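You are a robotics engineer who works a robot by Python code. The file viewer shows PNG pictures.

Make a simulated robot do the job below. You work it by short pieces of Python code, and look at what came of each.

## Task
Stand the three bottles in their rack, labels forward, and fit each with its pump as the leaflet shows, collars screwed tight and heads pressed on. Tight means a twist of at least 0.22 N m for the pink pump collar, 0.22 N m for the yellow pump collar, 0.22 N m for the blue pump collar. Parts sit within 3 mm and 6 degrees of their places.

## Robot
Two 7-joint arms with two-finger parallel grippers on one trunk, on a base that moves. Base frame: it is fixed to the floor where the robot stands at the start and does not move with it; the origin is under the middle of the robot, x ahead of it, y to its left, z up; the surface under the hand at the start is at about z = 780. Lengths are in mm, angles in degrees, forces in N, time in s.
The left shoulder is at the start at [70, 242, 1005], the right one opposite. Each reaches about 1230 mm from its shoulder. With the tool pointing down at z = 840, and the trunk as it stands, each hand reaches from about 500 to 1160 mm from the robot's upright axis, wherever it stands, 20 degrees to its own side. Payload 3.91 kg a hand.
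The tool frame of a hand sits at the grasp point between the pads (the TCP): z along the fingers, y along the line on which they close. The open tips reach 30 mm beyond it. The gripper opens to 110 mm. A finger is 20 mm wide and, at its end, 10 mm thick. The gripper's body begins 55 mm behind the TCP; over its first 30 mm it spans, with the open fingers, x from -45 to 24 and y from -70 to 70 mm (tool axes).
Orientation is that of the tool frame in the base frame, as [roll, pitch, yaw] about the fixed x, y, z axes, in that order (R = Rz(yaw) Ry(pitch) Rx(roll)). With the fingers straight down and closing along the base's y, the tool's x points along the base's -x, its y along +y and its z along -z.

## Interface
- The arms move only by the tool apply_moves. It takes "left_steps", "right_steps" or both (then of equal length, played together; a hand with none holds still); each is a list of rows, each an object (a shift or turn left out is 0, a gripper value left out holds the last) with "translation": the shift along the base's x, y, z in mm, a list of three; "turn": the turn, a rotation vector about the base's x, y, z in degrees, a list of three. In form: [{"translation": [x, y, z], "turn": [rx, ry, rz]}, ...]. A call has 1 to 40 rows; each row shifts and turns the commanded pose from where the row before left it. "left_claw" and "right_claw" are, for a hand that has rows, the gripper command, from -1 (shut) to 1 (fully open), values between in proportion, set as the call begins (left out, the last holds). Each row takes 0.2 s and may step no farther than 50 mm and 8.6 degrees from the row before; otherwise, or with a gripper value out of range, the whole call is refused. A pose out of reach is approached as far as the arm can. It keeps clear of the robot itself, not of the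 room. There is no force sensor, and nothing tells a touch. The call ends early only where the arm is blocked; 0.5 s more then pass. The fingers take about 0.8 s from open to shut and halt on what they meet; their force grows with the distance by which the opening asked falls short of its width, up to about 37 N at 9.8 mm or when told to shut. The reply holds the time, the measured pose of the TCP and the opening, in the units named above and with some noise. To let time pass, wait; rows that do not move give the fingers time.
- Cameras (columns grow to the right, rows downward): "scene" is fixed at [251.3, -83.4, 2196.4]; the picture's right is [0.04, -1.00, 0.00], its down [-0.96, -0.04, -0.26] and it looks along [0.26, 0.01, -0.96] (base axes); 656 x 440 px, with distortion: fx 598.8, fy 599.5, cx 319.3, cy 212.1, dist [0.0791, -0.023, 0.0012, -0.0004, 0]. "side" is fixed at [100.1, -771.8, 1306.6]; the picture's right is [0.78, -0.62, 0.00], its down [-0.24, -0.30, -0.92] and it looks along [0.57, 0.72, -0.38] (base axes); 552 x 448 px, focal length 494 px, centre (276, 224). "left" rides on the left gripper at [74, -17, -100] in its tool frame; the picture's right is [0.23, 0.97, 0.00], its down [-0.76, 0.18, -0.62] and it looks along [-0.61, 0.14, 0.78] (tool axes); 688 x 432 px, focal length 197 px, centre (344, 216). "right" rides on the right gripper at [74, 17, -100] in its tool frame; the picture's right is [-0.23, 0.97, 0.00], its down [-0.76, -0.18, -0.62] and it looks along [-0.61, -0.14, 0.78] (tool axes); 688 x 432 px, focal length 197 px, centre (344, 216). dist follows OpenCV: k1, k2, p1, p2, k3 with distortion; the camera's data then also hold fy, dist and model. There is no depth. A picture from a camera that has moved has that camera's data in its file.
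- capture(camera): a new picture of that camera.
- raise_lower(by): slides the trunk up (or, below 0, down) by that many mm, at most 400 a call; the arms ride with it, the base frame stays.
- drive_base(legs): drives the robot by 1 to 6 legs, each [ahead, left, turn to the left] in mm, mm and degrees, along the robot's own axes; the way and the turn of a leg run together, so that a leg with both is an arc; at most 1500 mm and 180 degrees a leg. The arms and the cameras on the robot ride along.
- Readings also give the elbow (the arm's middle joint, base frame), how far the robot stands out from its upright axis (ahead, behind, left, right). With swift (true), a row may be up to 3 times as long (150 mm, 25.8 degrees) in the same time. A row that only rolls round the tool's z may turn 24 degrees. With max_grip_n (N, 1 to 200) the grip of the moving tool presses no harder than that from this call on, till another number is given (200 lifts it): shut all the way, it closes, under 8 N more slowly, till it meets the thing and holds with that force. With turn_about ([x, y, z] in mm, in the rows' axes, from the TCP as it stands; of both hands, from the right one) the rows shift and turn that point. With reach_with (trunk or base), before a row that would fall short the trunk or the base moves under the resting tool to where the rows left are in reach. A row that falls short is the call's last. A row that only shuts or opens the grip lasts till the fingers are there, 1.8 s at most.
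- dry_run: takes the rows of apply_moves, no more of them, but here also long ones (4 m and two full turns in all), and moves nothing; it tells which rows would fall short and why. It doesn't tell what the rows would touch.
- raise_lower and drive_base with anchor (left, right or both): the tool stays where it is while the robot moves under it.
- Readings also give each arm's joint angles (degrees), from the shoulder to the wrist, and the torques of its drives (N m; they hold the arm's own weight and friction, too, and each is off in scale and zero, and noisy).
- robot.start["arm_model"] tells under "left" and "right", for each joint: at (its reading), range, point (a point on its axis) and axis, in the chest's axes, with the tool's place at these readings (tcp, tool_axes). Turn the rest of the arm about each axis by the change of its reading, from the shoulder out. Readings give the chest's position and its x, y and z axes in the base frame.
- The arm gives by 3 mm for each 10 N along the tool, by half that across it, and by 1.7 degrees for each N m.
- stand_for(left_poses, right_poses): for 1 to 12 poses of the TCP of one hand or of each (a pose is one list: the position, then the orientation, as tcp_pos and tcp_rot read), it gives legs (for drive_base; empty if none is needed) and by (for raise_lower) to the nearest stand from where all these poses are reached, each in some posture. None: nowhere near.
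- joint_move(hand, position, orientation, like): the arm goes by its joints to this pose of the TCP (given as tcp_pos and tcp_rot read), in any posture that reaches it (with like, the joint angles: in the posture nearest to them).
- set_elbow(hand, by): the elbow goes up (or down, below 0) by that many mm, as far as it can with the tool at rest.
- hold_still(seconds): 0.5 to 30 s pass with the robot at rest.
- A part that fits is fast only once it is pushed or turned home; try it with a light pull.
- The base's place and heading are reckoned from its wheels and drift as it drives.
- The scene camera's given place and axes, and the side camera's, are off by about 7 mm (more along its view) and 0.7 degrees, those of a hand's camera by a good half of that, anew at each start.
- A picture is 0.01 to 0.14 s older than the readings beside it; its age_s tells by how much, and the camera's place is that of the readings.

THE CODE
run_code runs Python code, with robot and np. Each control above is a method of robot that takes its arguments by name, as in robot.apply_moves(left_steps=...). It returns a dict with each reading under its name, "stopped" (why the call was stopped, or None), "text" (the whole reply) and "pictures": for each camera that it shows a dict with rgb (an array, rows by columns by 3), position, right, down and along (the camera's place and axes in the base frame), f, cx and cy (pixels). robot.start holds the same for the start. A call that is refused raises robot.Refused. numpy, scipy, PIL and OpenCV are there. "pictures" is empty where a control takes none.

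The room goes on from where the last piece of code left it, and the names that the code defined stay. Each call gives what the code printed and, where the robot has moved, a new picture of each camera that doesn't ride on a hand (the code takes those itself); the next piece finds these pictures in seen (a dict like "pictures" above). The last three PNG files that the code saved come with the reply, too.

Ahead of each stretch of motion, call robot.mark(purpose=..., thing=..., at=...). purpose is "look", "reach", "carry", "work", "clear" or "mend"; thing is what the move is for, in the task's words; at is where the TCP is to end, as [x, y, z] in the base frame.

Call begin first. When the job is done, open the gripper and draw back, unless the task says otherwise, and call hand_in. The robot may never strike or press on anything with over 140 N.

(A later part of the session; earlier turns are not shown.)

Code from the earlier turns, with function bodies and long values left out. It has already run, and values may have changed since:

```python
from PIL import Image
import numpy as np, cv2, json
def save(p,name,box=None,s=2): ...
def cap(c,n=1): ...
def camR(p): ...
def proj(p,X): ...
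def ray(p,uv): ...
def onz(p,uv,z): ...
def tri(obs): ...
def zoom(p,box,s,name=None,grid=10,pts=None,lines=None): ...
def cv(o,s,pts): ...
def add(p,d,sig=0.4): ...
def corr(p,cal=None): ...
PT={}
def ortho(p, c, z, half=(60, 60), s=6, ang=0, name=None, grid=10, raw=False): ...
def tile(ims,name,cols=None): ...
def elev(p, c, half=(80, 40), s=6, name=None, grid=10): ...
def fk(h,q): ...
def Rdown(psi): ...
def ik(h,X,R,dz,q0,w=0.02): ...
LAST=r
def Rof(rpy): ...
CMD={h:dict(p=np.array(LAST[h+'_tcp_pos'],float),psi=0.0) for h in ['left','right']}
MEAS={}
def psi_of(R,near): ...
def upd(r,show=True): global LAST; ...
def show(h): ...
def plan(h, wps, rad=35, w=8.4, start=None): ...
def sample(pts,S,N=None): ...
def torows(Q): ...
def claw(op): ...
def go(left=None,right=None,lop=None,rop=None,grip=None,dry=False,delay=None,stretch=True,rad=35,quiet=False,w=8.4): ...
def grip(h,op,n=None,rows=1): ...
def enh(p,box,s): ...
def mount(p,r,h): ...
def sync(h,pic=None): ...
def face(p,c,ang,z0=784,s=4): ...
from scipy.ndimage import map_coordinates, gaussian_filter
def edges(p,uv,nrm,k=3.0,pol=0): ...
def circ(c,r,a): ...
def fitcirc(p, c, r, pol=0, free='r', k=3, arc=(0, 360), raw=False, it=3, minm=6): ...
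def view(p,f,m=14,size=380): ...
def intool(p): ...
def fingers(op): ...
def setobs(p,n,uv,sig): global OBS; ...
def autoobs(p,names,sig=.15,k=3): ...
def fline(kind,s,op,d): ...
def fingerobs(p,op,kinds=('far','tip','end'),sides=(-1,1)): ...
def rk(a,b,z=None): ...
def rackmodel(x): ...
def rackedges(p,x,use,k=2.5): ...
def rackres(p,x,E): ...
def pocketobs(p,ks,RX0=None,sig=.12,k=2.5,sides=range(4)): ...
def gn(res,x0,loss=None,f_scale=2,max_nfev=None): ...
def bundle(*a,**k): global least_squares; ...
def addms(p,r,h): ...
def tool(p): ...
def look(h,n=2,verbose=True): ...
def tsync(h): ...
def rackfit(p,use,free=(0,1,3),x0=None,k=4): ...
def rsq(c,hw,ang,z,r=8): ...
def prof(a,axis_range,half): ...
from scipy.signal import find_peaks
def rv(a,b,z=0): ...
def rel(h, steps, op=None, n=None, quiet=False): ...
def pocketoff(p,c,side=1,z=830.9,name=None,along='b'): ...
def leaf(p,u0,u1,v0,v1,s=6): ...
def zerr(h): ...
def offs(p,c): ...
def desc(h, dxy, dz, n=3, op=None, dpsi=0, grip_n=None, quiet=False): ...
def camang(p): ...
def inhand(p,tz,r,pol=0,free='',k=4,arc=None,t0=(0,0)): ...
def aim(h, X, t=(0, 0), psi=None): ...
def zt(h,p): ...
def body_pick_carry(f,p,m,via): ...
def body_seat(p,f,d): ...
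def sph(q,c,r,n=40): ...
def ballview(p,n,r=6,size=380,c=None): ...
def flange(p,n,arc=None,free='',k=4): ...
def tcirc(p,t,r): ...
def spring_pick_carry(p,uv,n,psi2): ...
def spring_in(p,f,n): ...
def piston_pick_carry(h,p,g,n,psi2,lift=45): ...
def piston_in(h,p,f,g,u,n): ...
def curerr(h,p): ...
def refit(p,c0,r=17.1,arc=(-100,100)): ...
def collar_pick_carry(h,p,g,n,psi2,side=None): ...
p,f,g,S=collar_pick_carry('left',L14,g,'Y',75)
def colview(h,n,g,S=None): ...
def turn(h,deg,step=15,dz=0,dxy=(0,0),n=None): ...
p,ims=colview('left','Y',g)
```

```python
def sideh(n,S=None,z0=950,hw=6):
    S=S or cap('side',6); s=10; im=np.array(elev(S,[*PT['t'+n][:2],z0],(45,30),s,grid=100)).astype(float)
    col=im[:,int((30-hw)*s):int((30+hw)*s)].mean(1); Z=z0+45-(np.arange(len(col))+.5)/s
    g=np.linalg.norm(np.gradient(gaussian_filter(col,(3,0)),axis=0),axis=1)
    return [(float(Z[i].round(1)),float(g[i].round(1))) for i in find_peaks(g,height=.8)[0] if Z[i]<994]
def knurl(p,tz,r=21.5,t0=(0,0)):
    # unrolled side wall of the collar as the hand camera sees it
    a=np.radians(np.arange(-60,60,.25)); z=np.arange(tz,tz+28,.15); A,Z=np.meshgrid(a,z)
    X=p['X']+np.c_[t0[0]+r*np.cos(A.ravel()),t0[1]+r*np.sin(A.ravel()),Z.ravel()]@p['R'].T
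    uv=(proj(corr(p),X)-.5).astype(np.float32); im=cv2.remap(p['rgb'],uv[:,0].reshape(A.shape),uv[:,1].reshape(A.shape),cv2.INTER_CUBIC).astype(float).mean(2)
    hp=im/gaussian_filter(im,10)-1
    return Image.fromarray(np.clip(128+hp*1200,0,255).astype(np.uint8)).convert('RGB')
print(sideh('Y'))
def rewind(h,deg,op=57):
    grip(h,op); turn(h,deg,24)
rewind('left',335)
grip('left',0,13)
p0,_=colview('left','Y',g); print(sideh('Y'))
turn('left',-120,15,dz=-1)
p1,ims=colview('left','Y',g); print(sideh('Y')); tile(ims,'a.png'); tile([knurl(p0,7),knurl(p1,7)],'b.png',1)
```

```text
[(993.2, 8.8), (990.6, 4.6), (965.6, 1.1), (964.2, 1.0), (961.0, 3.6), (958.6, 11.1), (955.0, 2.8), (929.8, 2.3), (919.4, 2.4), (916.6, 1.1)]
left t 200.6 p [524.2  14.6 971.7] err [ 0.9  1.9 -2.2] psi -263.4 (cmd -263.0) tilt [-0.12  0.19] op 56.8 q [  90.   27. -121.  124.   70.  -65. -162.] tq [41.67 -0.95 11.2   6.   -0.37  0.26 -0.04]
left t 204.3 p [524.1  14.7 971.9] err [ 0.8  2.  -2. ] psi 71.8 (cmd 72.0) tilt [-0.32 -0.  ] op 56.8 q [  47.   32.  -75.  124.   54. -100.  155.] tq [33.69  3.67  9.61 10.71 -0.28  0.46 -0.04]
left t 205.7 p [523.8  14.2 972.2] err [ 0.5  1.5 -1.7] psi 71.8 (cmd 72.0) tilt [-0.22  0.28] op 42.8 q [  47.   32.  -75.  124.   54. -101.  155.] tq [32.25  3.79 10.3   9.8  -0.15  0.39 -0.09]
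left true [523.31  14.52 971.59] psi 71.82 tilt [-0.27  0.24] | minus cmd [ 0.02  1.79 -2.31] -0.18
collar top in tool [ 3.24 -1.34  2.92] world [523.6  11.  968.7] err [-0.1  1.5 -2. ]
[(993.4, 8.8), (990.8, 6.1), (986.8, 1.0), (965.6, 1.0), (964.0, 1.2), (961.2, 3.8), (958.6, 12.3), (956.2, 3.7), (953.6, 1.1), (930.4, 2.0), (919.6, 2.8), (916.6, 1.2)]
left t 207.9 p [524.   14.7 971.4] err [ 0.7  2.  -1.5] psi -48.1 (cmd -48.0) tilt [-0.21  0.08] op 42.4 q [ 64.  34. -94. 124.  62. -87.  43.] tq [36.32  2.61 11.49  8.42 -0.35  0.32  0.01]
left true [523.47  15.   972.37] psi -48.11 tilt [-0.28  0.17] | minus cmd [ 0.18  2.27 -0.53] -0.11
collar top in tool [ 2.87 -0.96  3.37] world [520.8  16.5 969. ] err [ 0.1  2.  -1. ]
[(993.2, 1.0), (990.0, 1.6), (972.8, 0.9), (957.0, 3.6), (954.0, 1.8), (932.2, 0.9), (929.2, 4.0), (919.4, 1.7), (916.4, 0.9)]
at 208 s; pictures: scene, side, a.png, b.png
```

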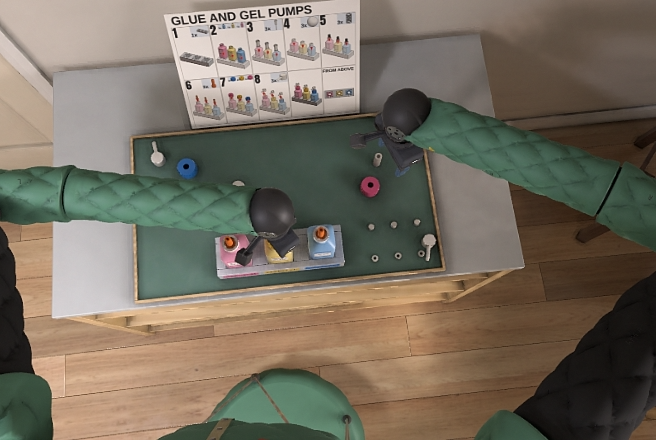

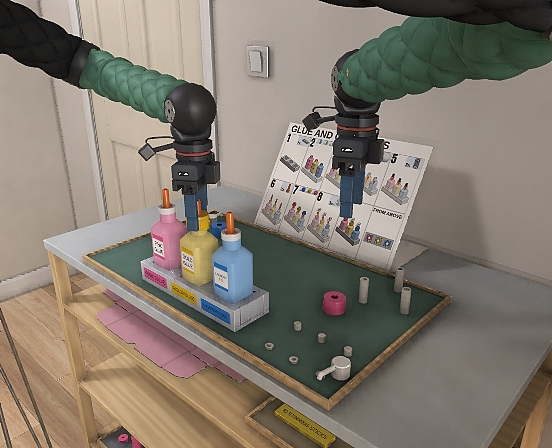

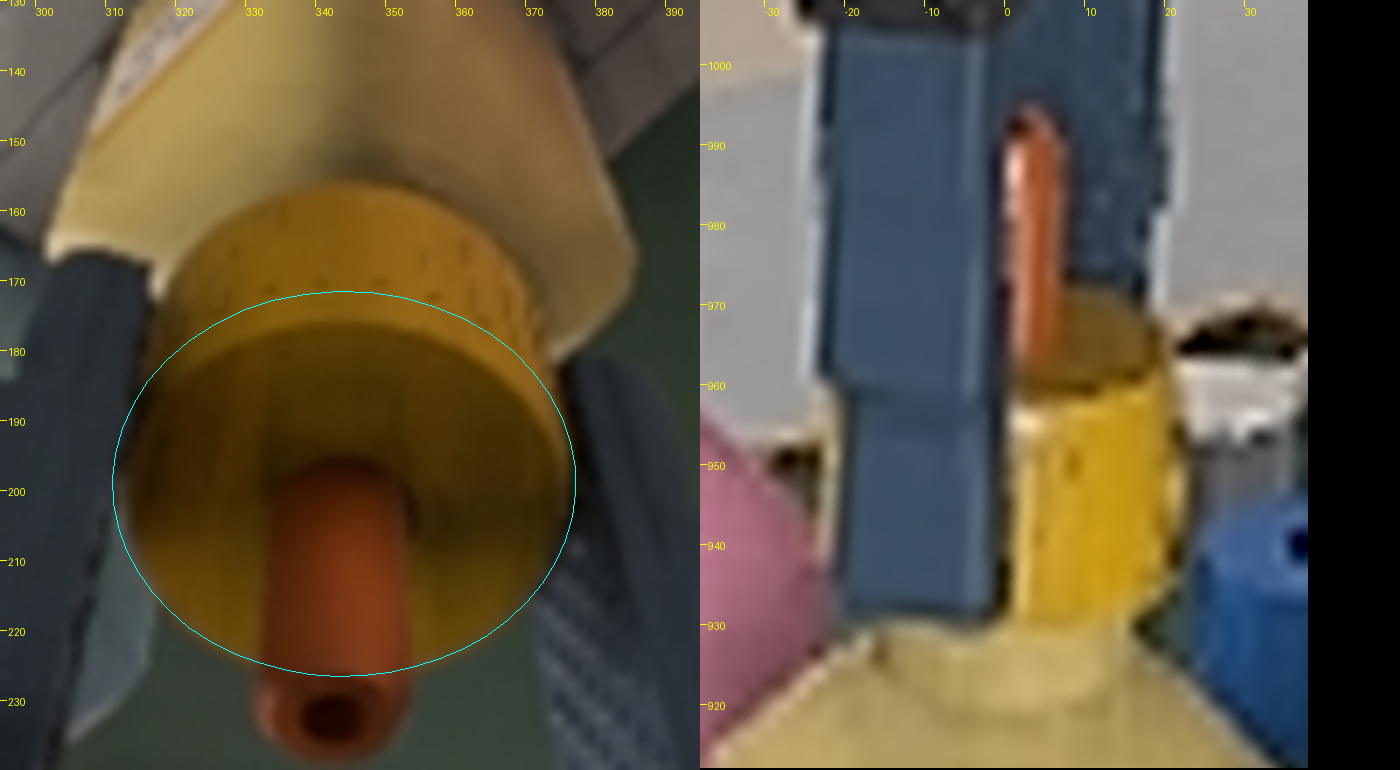

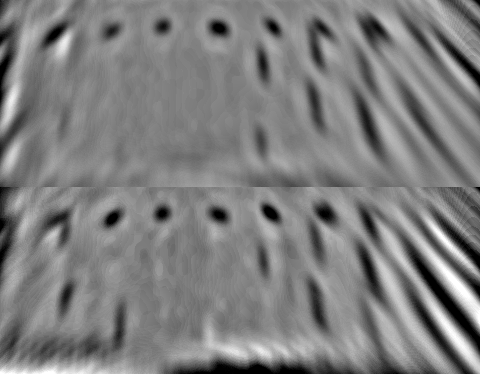

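```python
turn('left',-105,15,dz=-1)
p2,ims=colview('left','Y',g); print(sideh('Y')); tile(ims,'a.png'); tile([knurl(p0,7),knurl(p1,7),knurl(p2,7)],'b.png',1)
```

```text
left t 209.8 p [523.7  12.7 971.7] err [ 0.4 -0.  -0.2] psi -153.1 (cmd -153.0) tilt [-0.05  0.31] op 42.4 q [  78.   32. -108.  124.   66.  -76.  -56.] tq [41.48 -0.24 13.09  6.9  -0.42  0.78 -0.06]
left true [523.03  12.44 970.24] psi -153.12 tilt [-0.12  0.33] | minus cmd [-0.26 -0.29 -1.66] -0.12
collar top in tool [-2.62  0.31  9.07] world [520.8  11.  961.2] err [-0.3 -0.3 -0.9]
[(993.2, 10.5), (990.4, 4.2), (986.6, 1.0), (972.8, 0.9), (961.6, 2.3), (959.2, 2.8), (956.4, 11.2), (952.6, 2.6), (928.4, 1.6), (919.4, 2.7), (916.6, 1.5)]
at 210 s; pictures: scene, side, a.png, b.png
```

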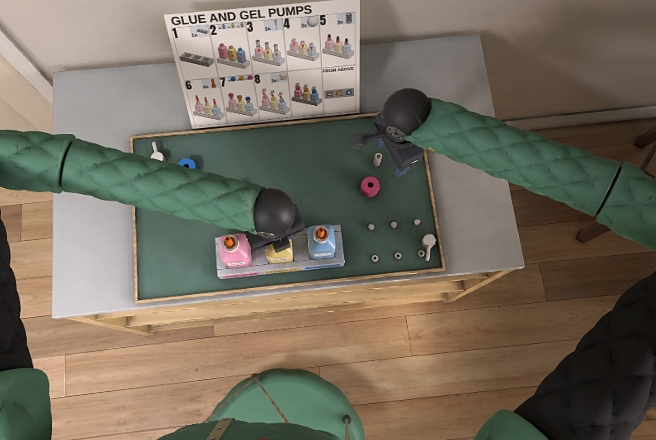

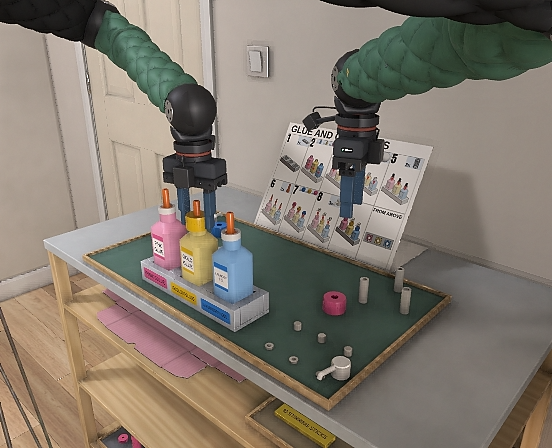

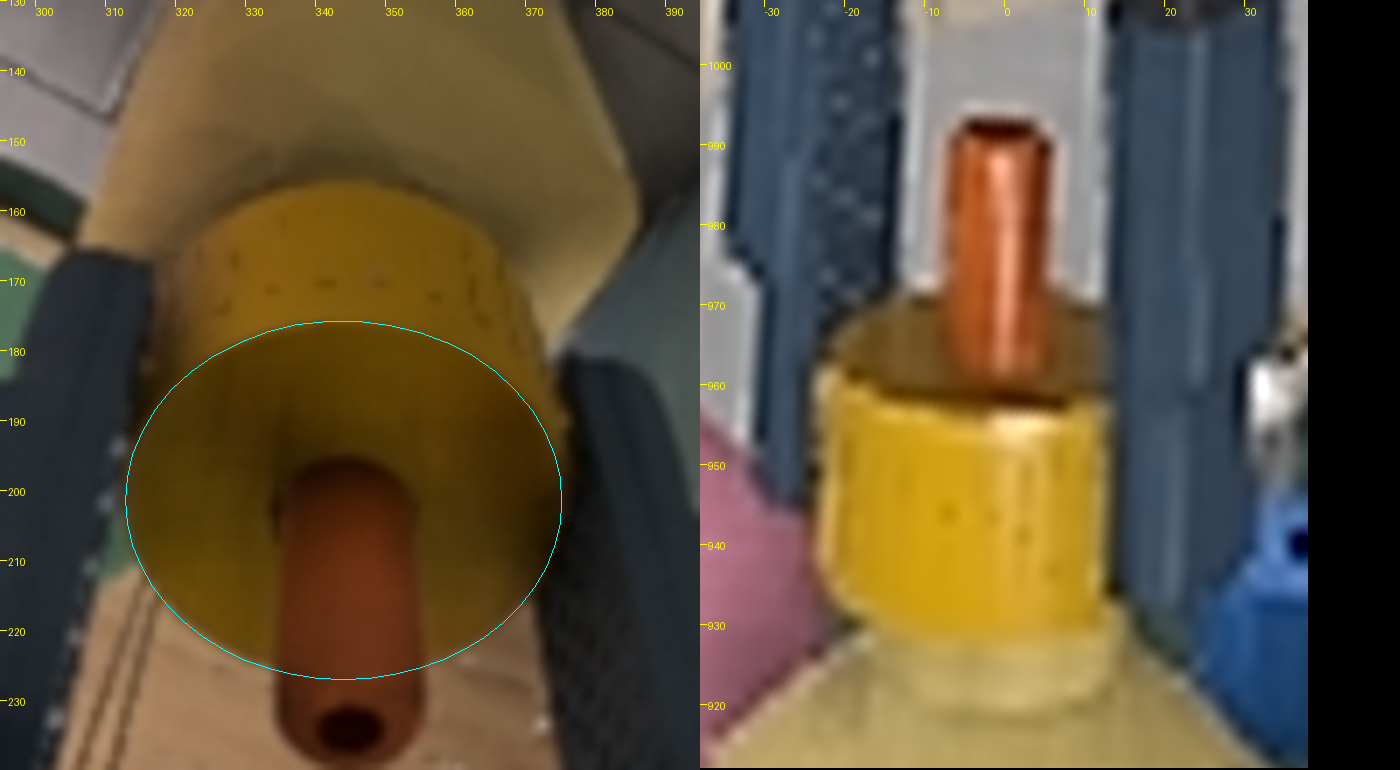

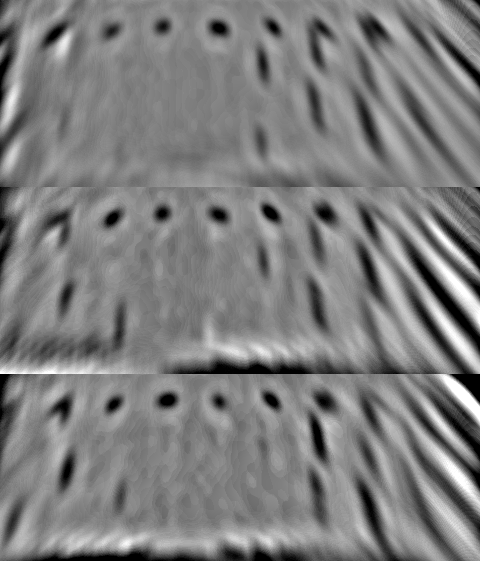

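```python
turn('left',-108,15,dz=-1)
p3,ims=colview('left','Y',g); print(sideh('Y')); tile(ims,'a.png'); tile([knurl(p1,7),knurl(p2,7),knurl(p3,7)],'b.png',1)
```

```text
left t 211.7 p [523.4  13.2 971. ] err [0.1 0.5 0.1] psi -261.0 (cmd -261.0) tilt [-0.05  0.3 ] op 42.3 q [  90.   27. -121.  124.   70.  -65. -159.] tq [41.85  0.13 11.48  6.01 -0.27  0.43 -0.02]
left true [522.76  14.45 968.66] psi -261.00 tilt [-0.15  0.16] | minus cmd [-0.52  1.72 -2.24] 0.0
collar top in tool [ 2.67 -0.87  3.97] world [524.   12.  964.7] err [-0.6  1.  -1.1]
[(993.4, 7.6), (990.6, 4.8), (965.0, 0.9), (963.0, 1.3), (960.8, 4.0), (955.2, 8.7), (952.2, 4.1), (927.8, 1.7), (919.6, 1.7), (916.4, 0.9)]
at 212 s; pictures: scene, side, a.png, b.png
```

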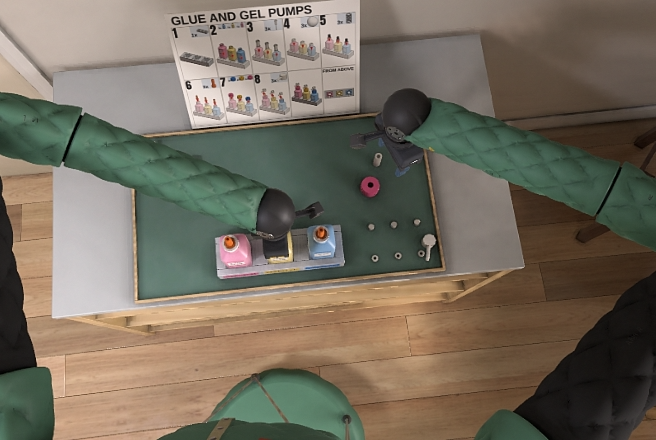

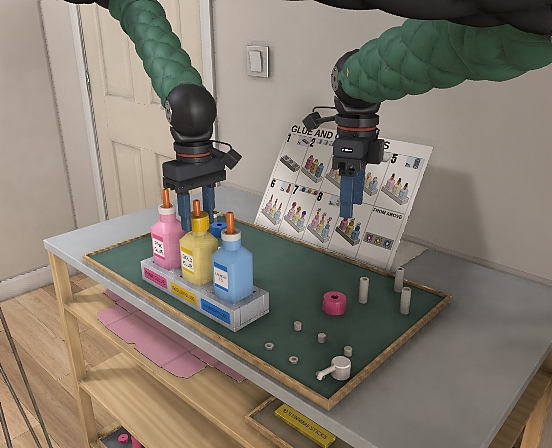

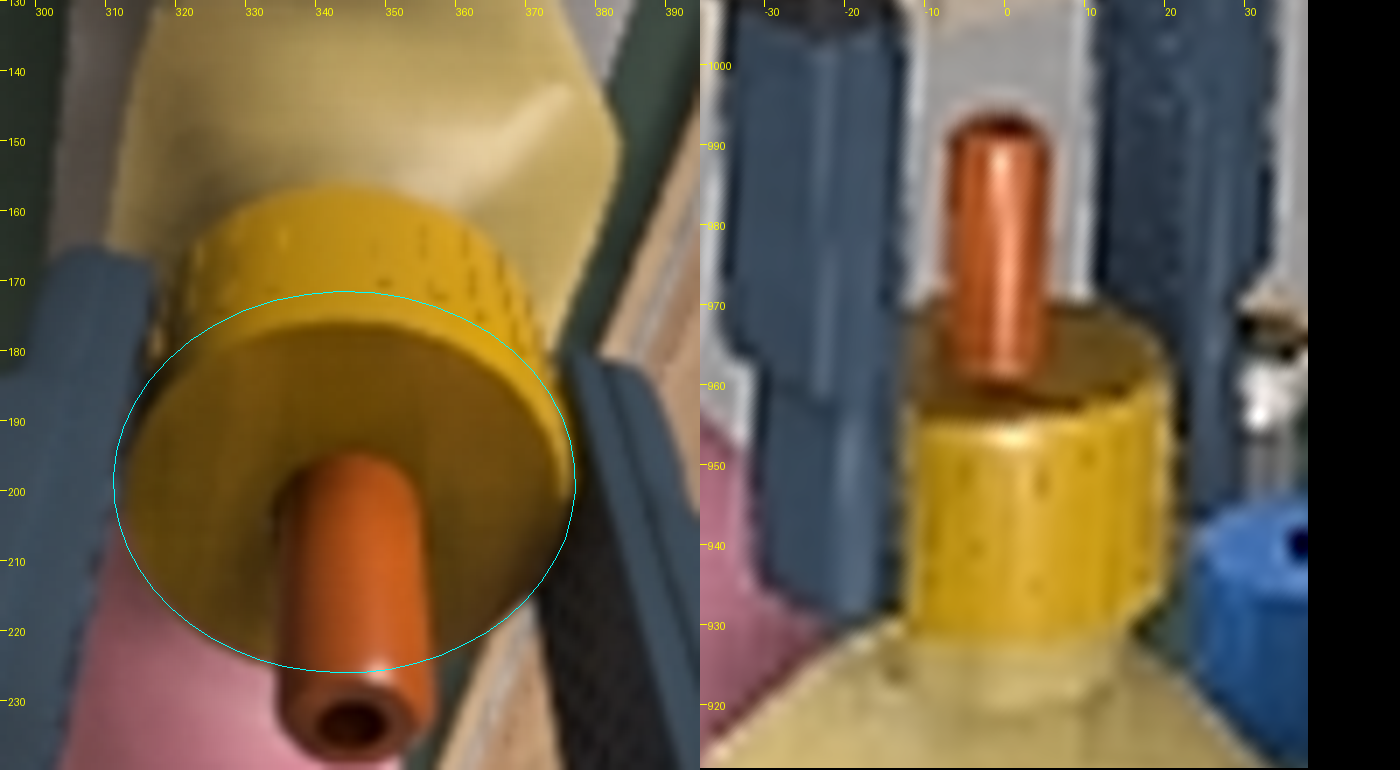

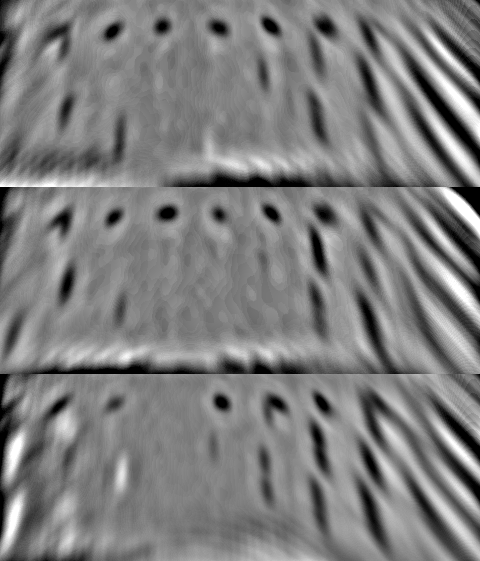

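```python
rewind('left',333)
grip('left',0,13)
p0=look('left',3)
turn('left',-75,15,dz=-.6)
p1=look('left',3); print(sideh('Y')); tile([knurl(p0,7),knurl(p1,7)],'b.png',1)
```

```text
left t 212.3 p [523.6  13.2 971. ] err [0.3 0.5 0.1] psi -260.9 (cmd -261.0) tilt [-0.15  0.28] op 57.5 q [  89.   27. -121.  124.   70.  -65. -159.] tq [41.74 -0.53 11.09  5.53 -0.35  0.29  0.04]
left t 215.6 p [523.5  13.7 969.5] err [ 0.2  1.  -1.4] psi 72.5 (cmd 72.0) tilt [-0.22 -0.04] op 57.5 q [  46.   32.  -75.  124.   54. -100.  155.] tq [33.52  3.86 10.08 10.23 -0.27  0.38 -0.23]
left t 217.6 p [524.   13.9 969.8] err [ 0.7  1.2 -1.1] psi 72.0 (cmd 72.0) tilt [-0.03  0.22] op 42.0 q [  47.   32.  -75.  124.   54. -100.  155.] tq [33.45  3.2  10.52 10.23 -0.15  0.3  -0.06]
left true [523.54  14.84 969.2 ] psi 72.00 tilt [-0.11  0.24] | minus cmd [ 0.26  2.11 -1.7 ] 0.0
left t 219.1 p [522.8  14.5 968.5] err [-0.5  1.8 -1.8] psi -3.1 (cmd -3.0) tilt [-0.09  0.11] op 42.0 q [ 58.  34. -88. 124.  59. -91.  86.] tq [36.24  2.27 11.55  9.97 -0.11  0.63  0.02]
left true [522.61  14.33 970.09] psi -3.23 tilt [-0.09  0.02] | minus cmd [-0.68  1.6  -0.21] -0.23
[(991.2, 1.6), (957.2, 0.8), (954.8, 4.1), (952.4, 2.0), (927.4, 5.3), (925.0, 1.4), (919.8, 1.7), (916.2, 1.0)]
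at 219 s; pictures: scene, side, b.png
```

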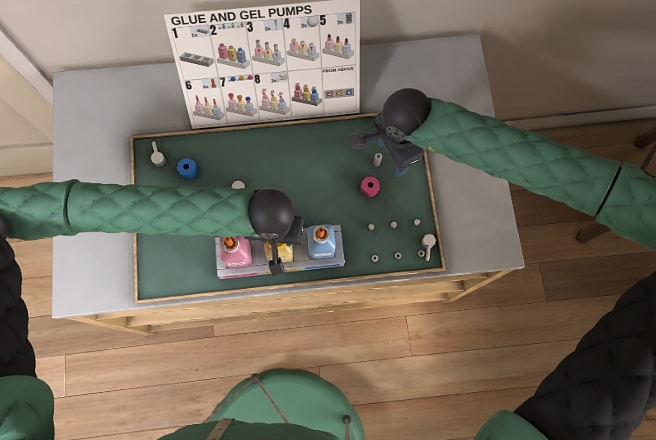

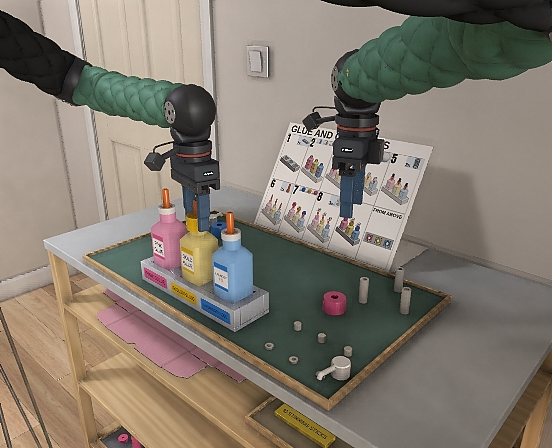

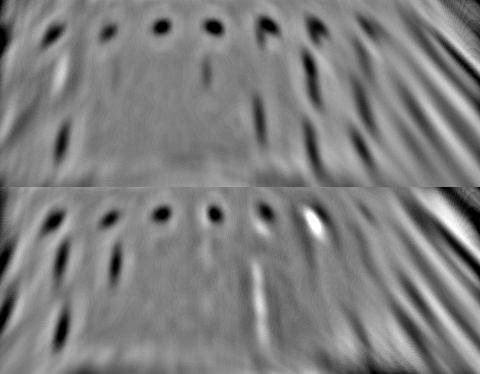

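```python
p0=look('left',3); K0=knurl(p0,7)
turn('left',-70,14,dz=-.55)
p1=look('left',3); K1=knurl(p1,7)
S=cap('side',6); print(sideh('Y',S))
tile([K0,K1,elev(S,[*PT['tY'][:2],950],(48,38),6)],'a.png')
```

```text
left true [522.61  14.33 970.09] psi -3.23 tilt [-0.09  0.02] | minus cmd [-0.68  1.6  -0.21] -0.23
left t 220.5 p [523.1  12.5 969.9] err [-0.2 -0.2  0.1] psi -72.9 (cmd -73.0) tilt [-0.06  0.19] op 42.0 q [ 68.  34. -98. 124.  63. -84.  20.] tq [37.75  1.49 12.33  8.37 -0.34  0.26 -0.08]
left true [522.97  14.56 970.98] psi -73.02 tilt [0.05 0.22] | minus cmd [-0.31  1.83  1.23] -0.02
[(993.6, 6.5), (990.4, 3.4), (959.6, 1.5), (957.0, 2.8), (954.4, 12.0), (951.6, 2.8), (926.4, 1.3), (924.6, 1.3), (919.2, 1.4)]
at 220 s; pictures: scene, side, a.png
```

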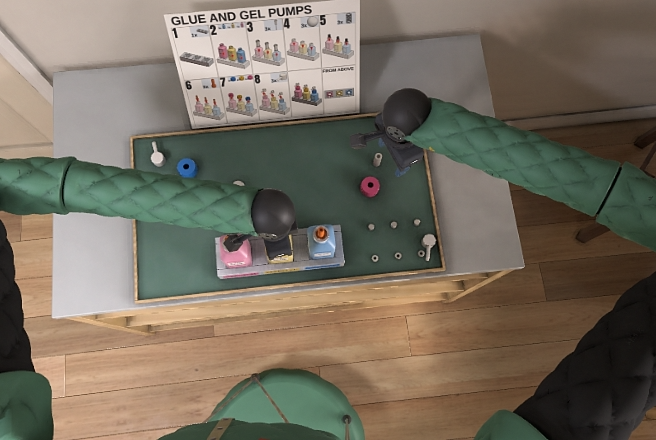

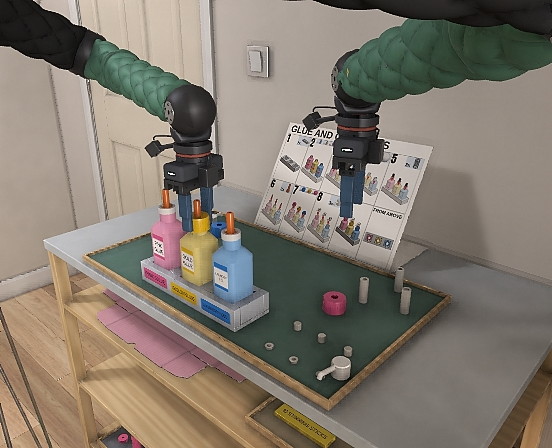

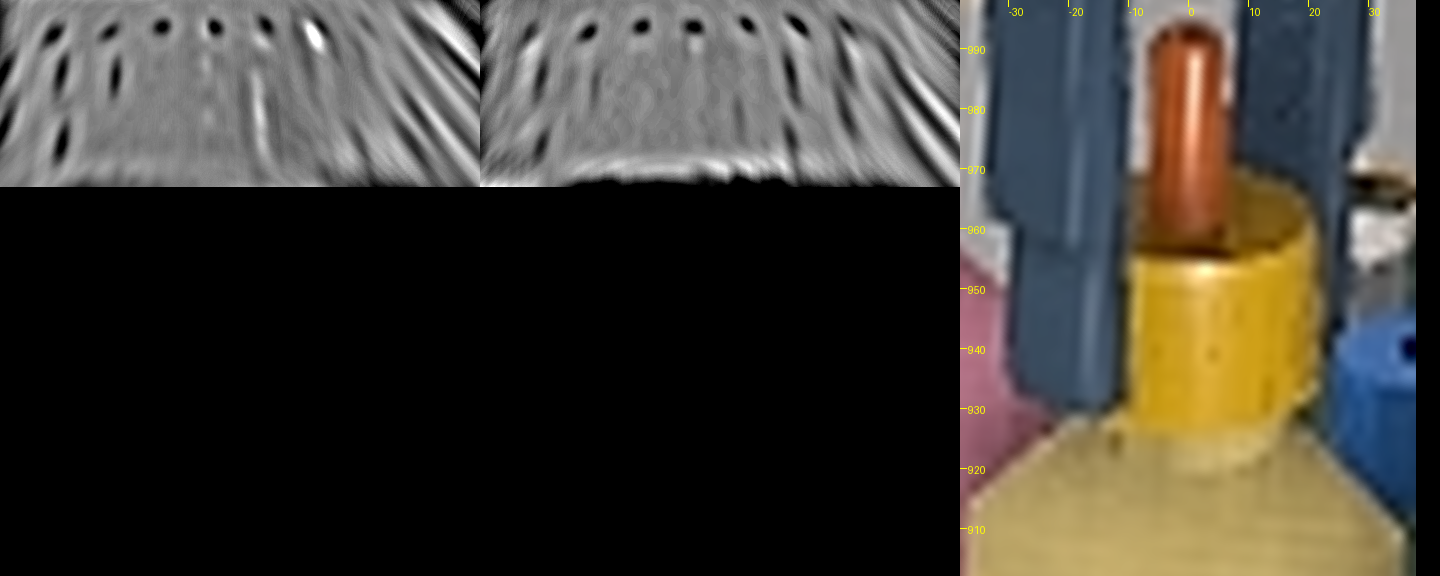

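```python
turn('left',-70,14,dz=-.55)
p2=look('left',3); K2=knurl(p2,7)
S=cap('side',6); print(sideh('Y',S))
tile([K1,K2,elev(S,[*PT['tY'][:2],950],(48,38),6)],'a.png')
```

```text
left t 222.5 p [523.4  12.6 969.7] err [ 0.1 -0.1  0.5] psi -142.9 (cmd -143.0) tilt [-0.2  0.1] op 42.1 q [  77.   32. -108.  124.   66.  -77.  -46.] tq [39.99  0.31 12.32  6.52 -0.61  0.22 -0.11]
left true [522.64  13.11 969.57] psi -142.97 tilt [-0.19  0.09] | minus cmd [-0.65  0.38  0.37] 0.03
[(993.8, 7.2), (991.0, 7.0), (988.8, 1.7), (980.8, 0.9), (967.4, 0.8), (961.8, 1.2), (959.8, 0.9), (957.0, 3.2), (954.4, 11.2), (950.8, 2.5), (926.4, 1.4), (924.6, 1.4), (920.2, 1.4), (916.8, 0.8)]
at 223 s; pictures: scene, side, a.png
```

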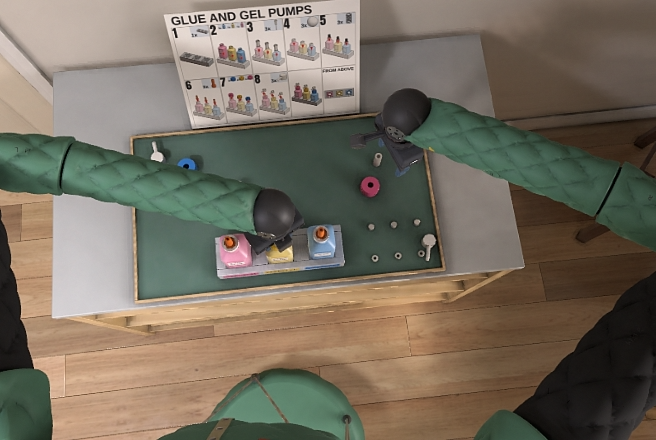

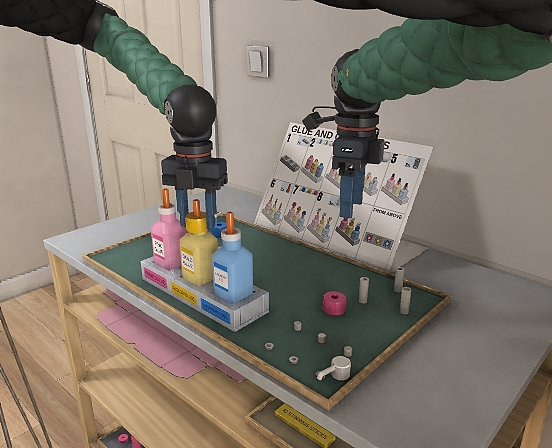

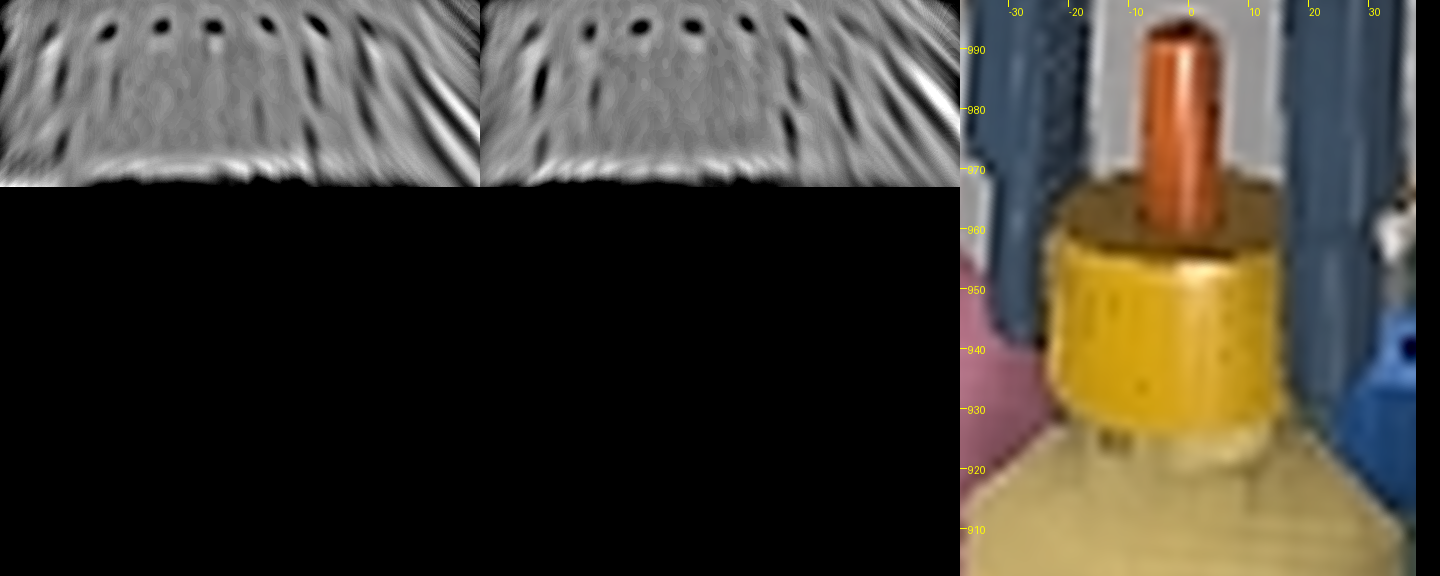

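```python
def tqs(h,n=8):
    T=[];P=[]
    for i in range(n):
        r=robot.capture(camera=h)
        if h+'_joint torques' not in r: print(r.keys()); return
        T.append(r[h+'_joint torques']); P.append([*r[h+'_tcp_pos'],psi_of(Rof(r[h+'_tcp_rot']),CMD[h]['psi'])])
    T=np.array(T);P=np.array(P); print('tq',T.mean(0).round(2),'sd',T.std(0).round(2),'pose-cmd',(P.mean(0)-[*CMD[h]['p'],CMD[h]['psi']]).round(2),P.std(0).round(2)); return T,P
tqs('left');
```

```text
dict_keys(['stopped', 'text', 'taken', 'pictures'])
at 223 s; pictures: none, as the robot has not moved
```

```python
S2=S
turn('left',-48,12,dz=-.3)
p3=look('left',3); K3=knurl(p3,7)
S=cap('side',6); print(sideh('Y',S))
tile([K2,K3,elev(S2,[*PT['tY'][:2],950],(48,38),6),elev(S,[*PT['tY'][:2],950],(48,38),6)],'a.png')
```

```text
left t 223.8 p [524.2  14.8 968.1] err [ 0.9  2.1 -0.8] psi -190.8 (cmd -191.0) tilt [-0.2   0.04] op 42.0 q [  82.   30. -114.  124.   68.  -72.  -92.] tq [40.67  0.81 11.79  7.07 -0.19  0.21 -0.08]
left true [523.02  15.88 967.84] psi -190.87 tilt [-0.25 -0.06] | minus cmd [-0.26  3.15 -1.06] 0.13
[(991.4, 0.9), (955.0, 1.4), (952.6, 3.1), (950.2, 1.0), (928.0, 1.3), (925.4, 7.4), (922.8, 2.5), (920.0, 1.8)]
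at 224 s; pictures: scene, side, a.png
```

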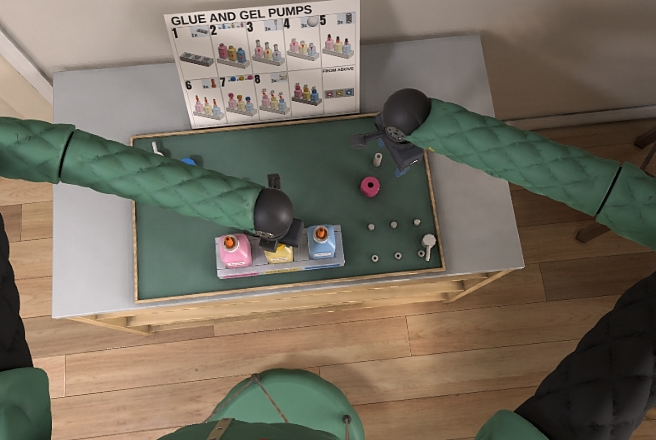

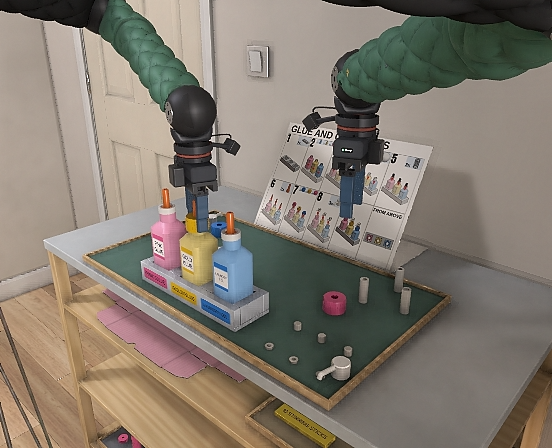

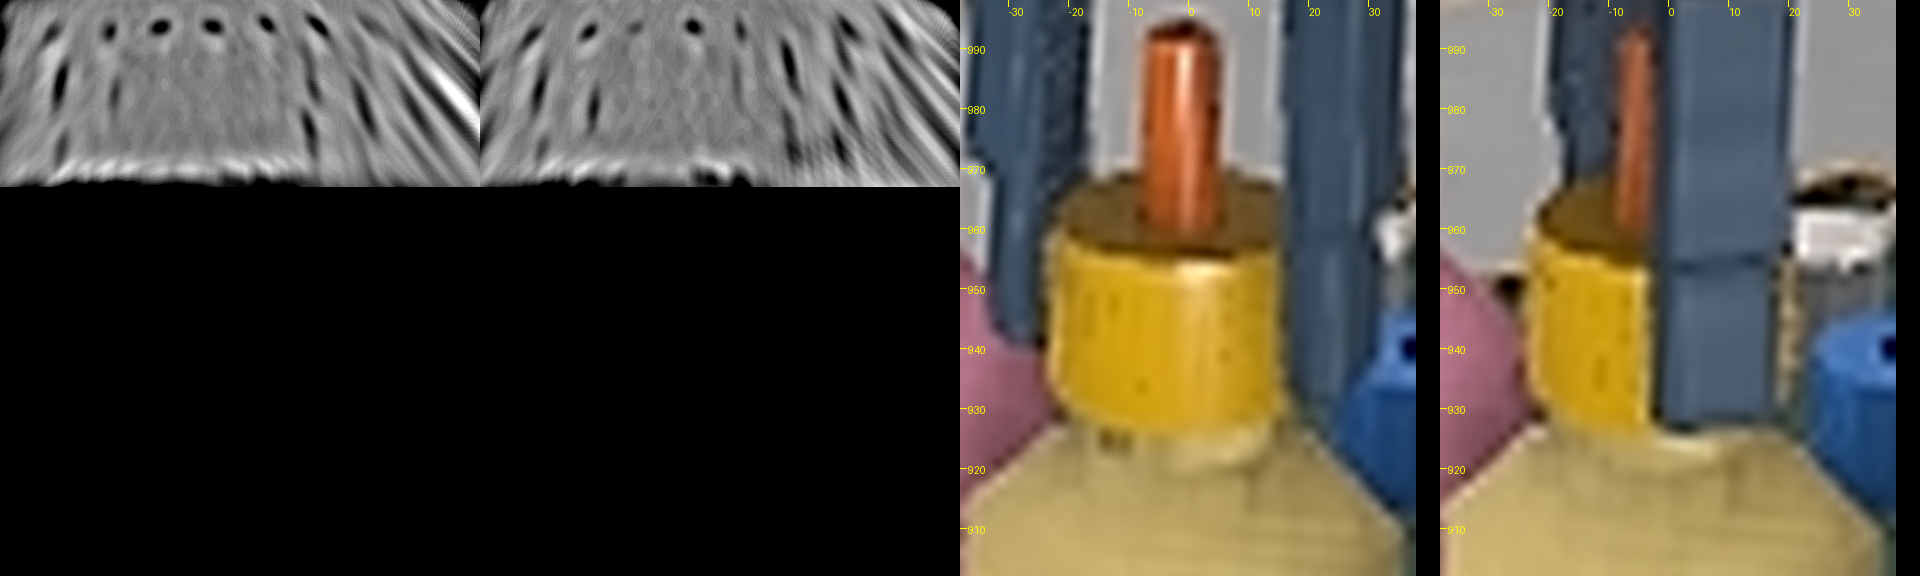

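```python
turn('left',-62,12.4,dz=-.4)
p4=look('left',3); K4=knurl(p4,7)
S=cap('side',6); print(sideh('Y',S))
tile([K3,K4,elev(S2,[*PT['tY'][:2],950],(48,38),6),elev(S,[*PT['tY'][:2],950],(48,38),6)],'a.png')
```

```text
left t 225.8 p [523.1  13.8 966.8] err [-0.2  1.1 -1.7] psi -252.8 (cmd -253.0) tilt [-0.31  0.32] op 42.0 q [  88.   27. -121.  123.   69.  -65. -152.] tq [40.94 -0.94 10.35  5.92  0.01  0.3  -0.03]
left true [523.19  15.69 967.14] psi -252.88 tilt [-0.15  0.21] | minus cmd [-0.09  2.96 -1.36] 0.12
[(993.4, 7.0), (990.6, 4.0), (988.2, 0.9), (972.8, 0.8), (968.6, 1.4), (958.8, 2.6), (955.2, 1.8), (952.8, 12.6), (950.2, 5.8), (926.0, 1.2), (924.6, 1.4), (922.8, 0.9), (919.6, 1.4), (916.2, 0.9)]
at 226 s; pictures: scene, side, a.png
```

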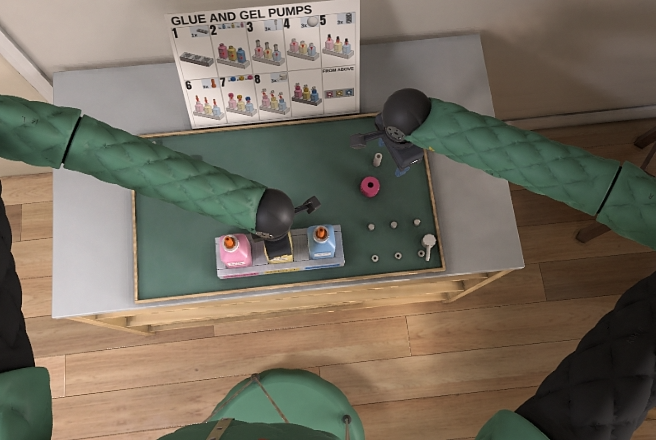

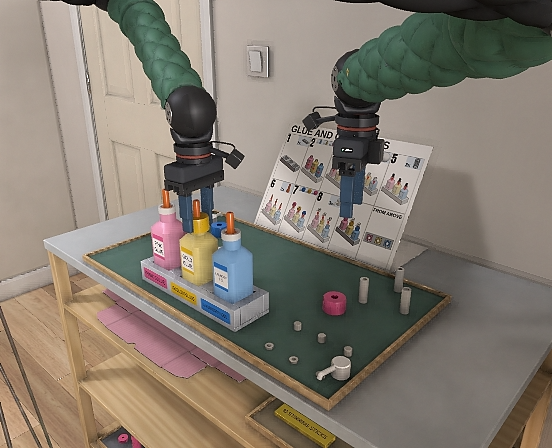

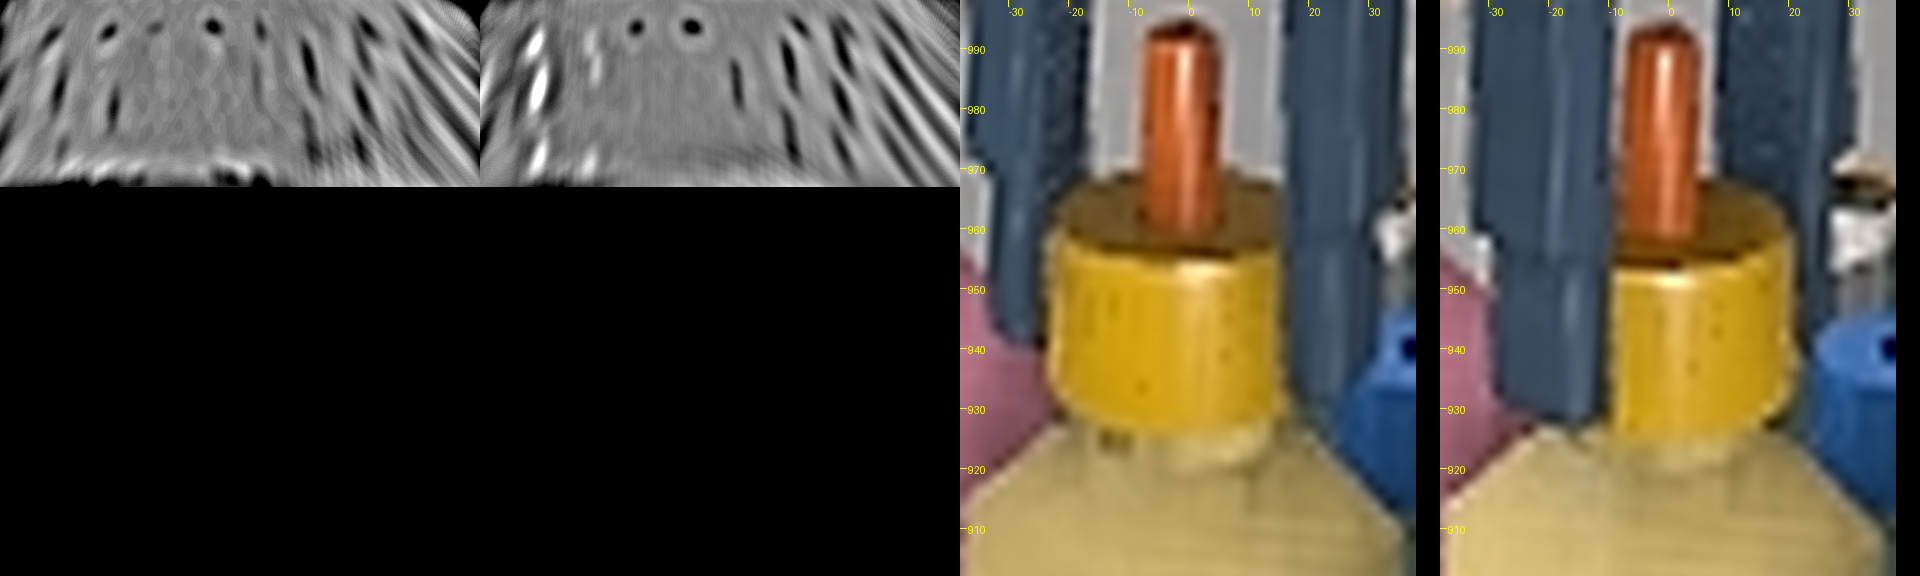

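```python
rewind('left',312)
grip('left',0,13)
p5=look('left',3); K5=knurl(p5,7)
turn('left',-48,12,dz=-.3)
p6=look('left',3); K6=knurl(p6,7)
S=cap('side',6); print(sideh('Y',S))
tile([K5,K6,elev(S,[*PT['tY'][:2],950],(48,38),6)],'a.png')
```

```text
left t 226.4 p [523.2  13.9 966.6] err [-0.1  1.2 -1.9] psi -252.8 (cmd -253.0) tilt [-0.21  0.35] op 57.1 q [  88.   27. -121.  123.   69.  -65. -152.] tq [40.56 -0.41 11.24  5.4  -0.19  0.44 -0.06]
left t 229.5 p [523.1  14.1 967.2] err [-0.2  1.4 -1.3] psi 59.2 (cmd 59.0) tilt [-0.39  0.12] op 57.1 q [ 47.  33. -76. 123.  54. -99. 142.] tq [33.19  3.6  10.12 10.17 -0.22  0.34 -0.03]
left t 230.8 p [522.7  14.5 967.4] err [-0.6  1.8 -1.1] psi 59.1 (cmd 59.0) tilt [-0.1  -0.17] op 43.1 q [ 47.  33. -76. 123.  54. -99. 142.] tq [32.71  2.41 10.34  9.85 -0.34  0.69 -0.09]
left true [523.34  15.52 965.86] psi 59.18 tilt [-0.21 -0.04] | minus cmd [ 0.06  2.79 -2.64] 0.18
left t 232.3 p [524.1  13.1 966.5] err [ 0.8  0.4 -1.7] psi 10.9 (cmd 11.0) tilt [-0.15  0.28] op 43.4 q [ 54.  34. -84. 123.  57. -94.  98.] tq [35.23  3.99 10.86  9.03 -0.28  0.45 -0.03]
left true [524.89  14.43 966.12] psi 10.93 tilt [-0.11  0.29] | minus cmd [ 1.6   1.7  -2.08] -0.07
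[(993.4, 8.2), (990.6, 3.2), (988.0, 1.1), (958.0, 1.2), (955.0, 3.3), (952.6, 13.2), (950.0, 3.6), (926.2, 0.9), (924.4, 1.4), (922.4, 1.4), (919.4, 3.4), (916.6, 1.9)]
at 232 s; pictures: scene, side, a.png
```

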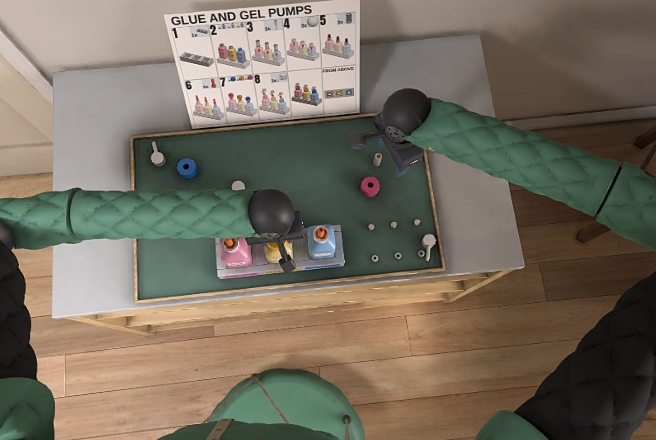

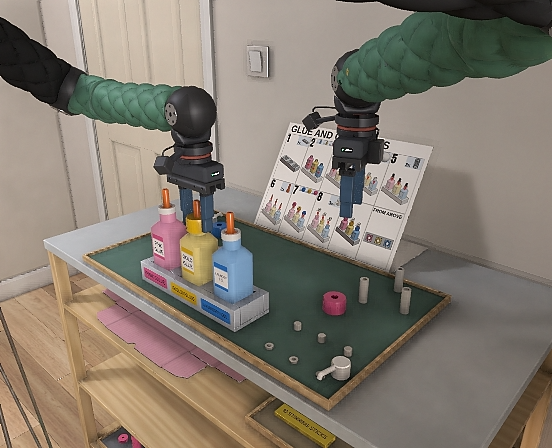

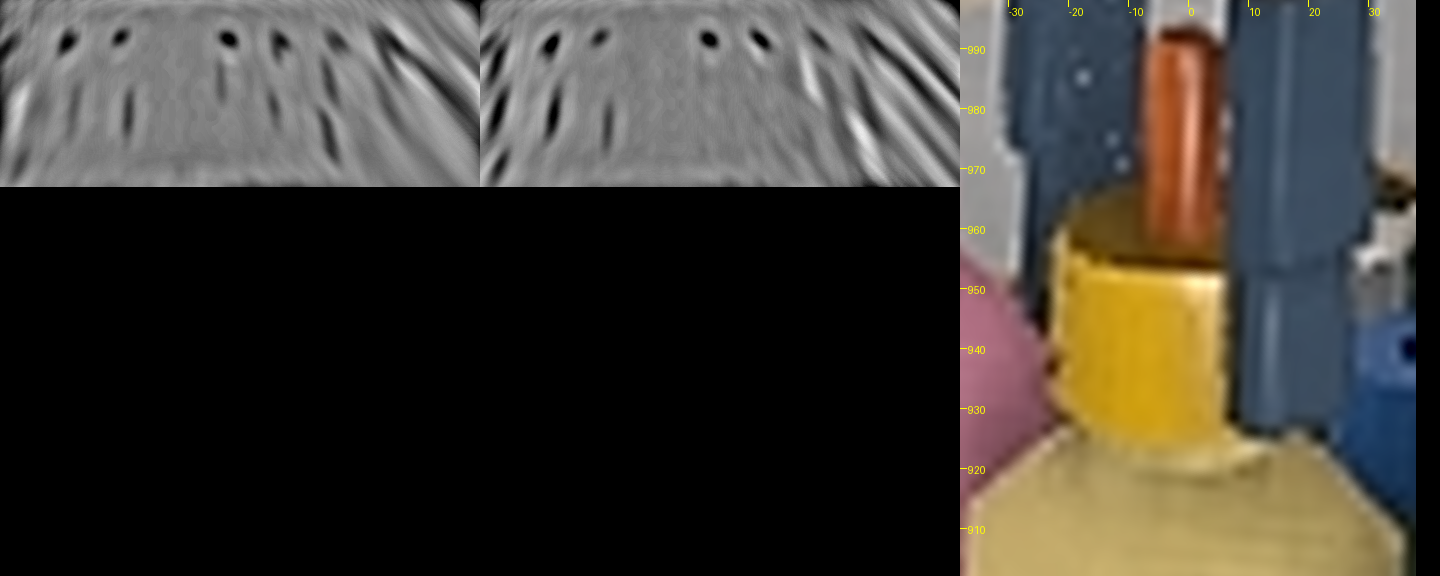

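```python
Ks=[K6]
for i in range(3):
    turn('left',-48,12,dz=-.3)
    p7=look('left',2); Ks.append(knurl(p7,7))
    if abs(MEAS['left']['tq'][6]+.04)>.16 or MEAS['left']['psi']-CMD['left']['psi']>.35: break
S=cap('side',6); print(sideh('Y',S))
tile(Ks+[elev(S,[*PT['tY'][:2],950],(48,38),6)],'a.png',cols=3)
```

```text
left t 233.8 p [524.1  13.4 966.2] err [ 0.8  0.7 -1.7] psi -36.7 (cmd -37.0) tilt [-0.12  0.34] op 43.1 q [ 62.  34. -92. 123.  60. -88.  54.] tq [37.38  1.5  11.81  9.52 -0.11  0.35 -0.15]
left true [523.36  14.14 966.54] psi -36.68 tilt [-0.06  0.36] | minus cmd [ 0.08  1.41 -1.36] 0.32
left t 235.1 p [523.7  14.4 966.2] err [ 0.4  1.7 -1.4] psi -84.6 (cmd -85.0) tilt [-0.22  0.18] op 43.2 q [ 68.  33. -99. 123.  63. -83.   8.] tq [39.06  1.61 12.28  8.67 -0.26  0.33 -0.25]
left true [523.42  13.29 967.02] psi -84.71 tilt [-0.14  0.1 ] | minus cmd [ 0.13  0.56 -0.58] 0.29
[(990.8, 5.0), (968.4, 0.9), (957.4, 1.4), (955.0, 3.4), (952.4, 13.0), (950.0, 3.8), (924.6, 1.4)]
at 235 s; pictures: scene, side, a.png
```

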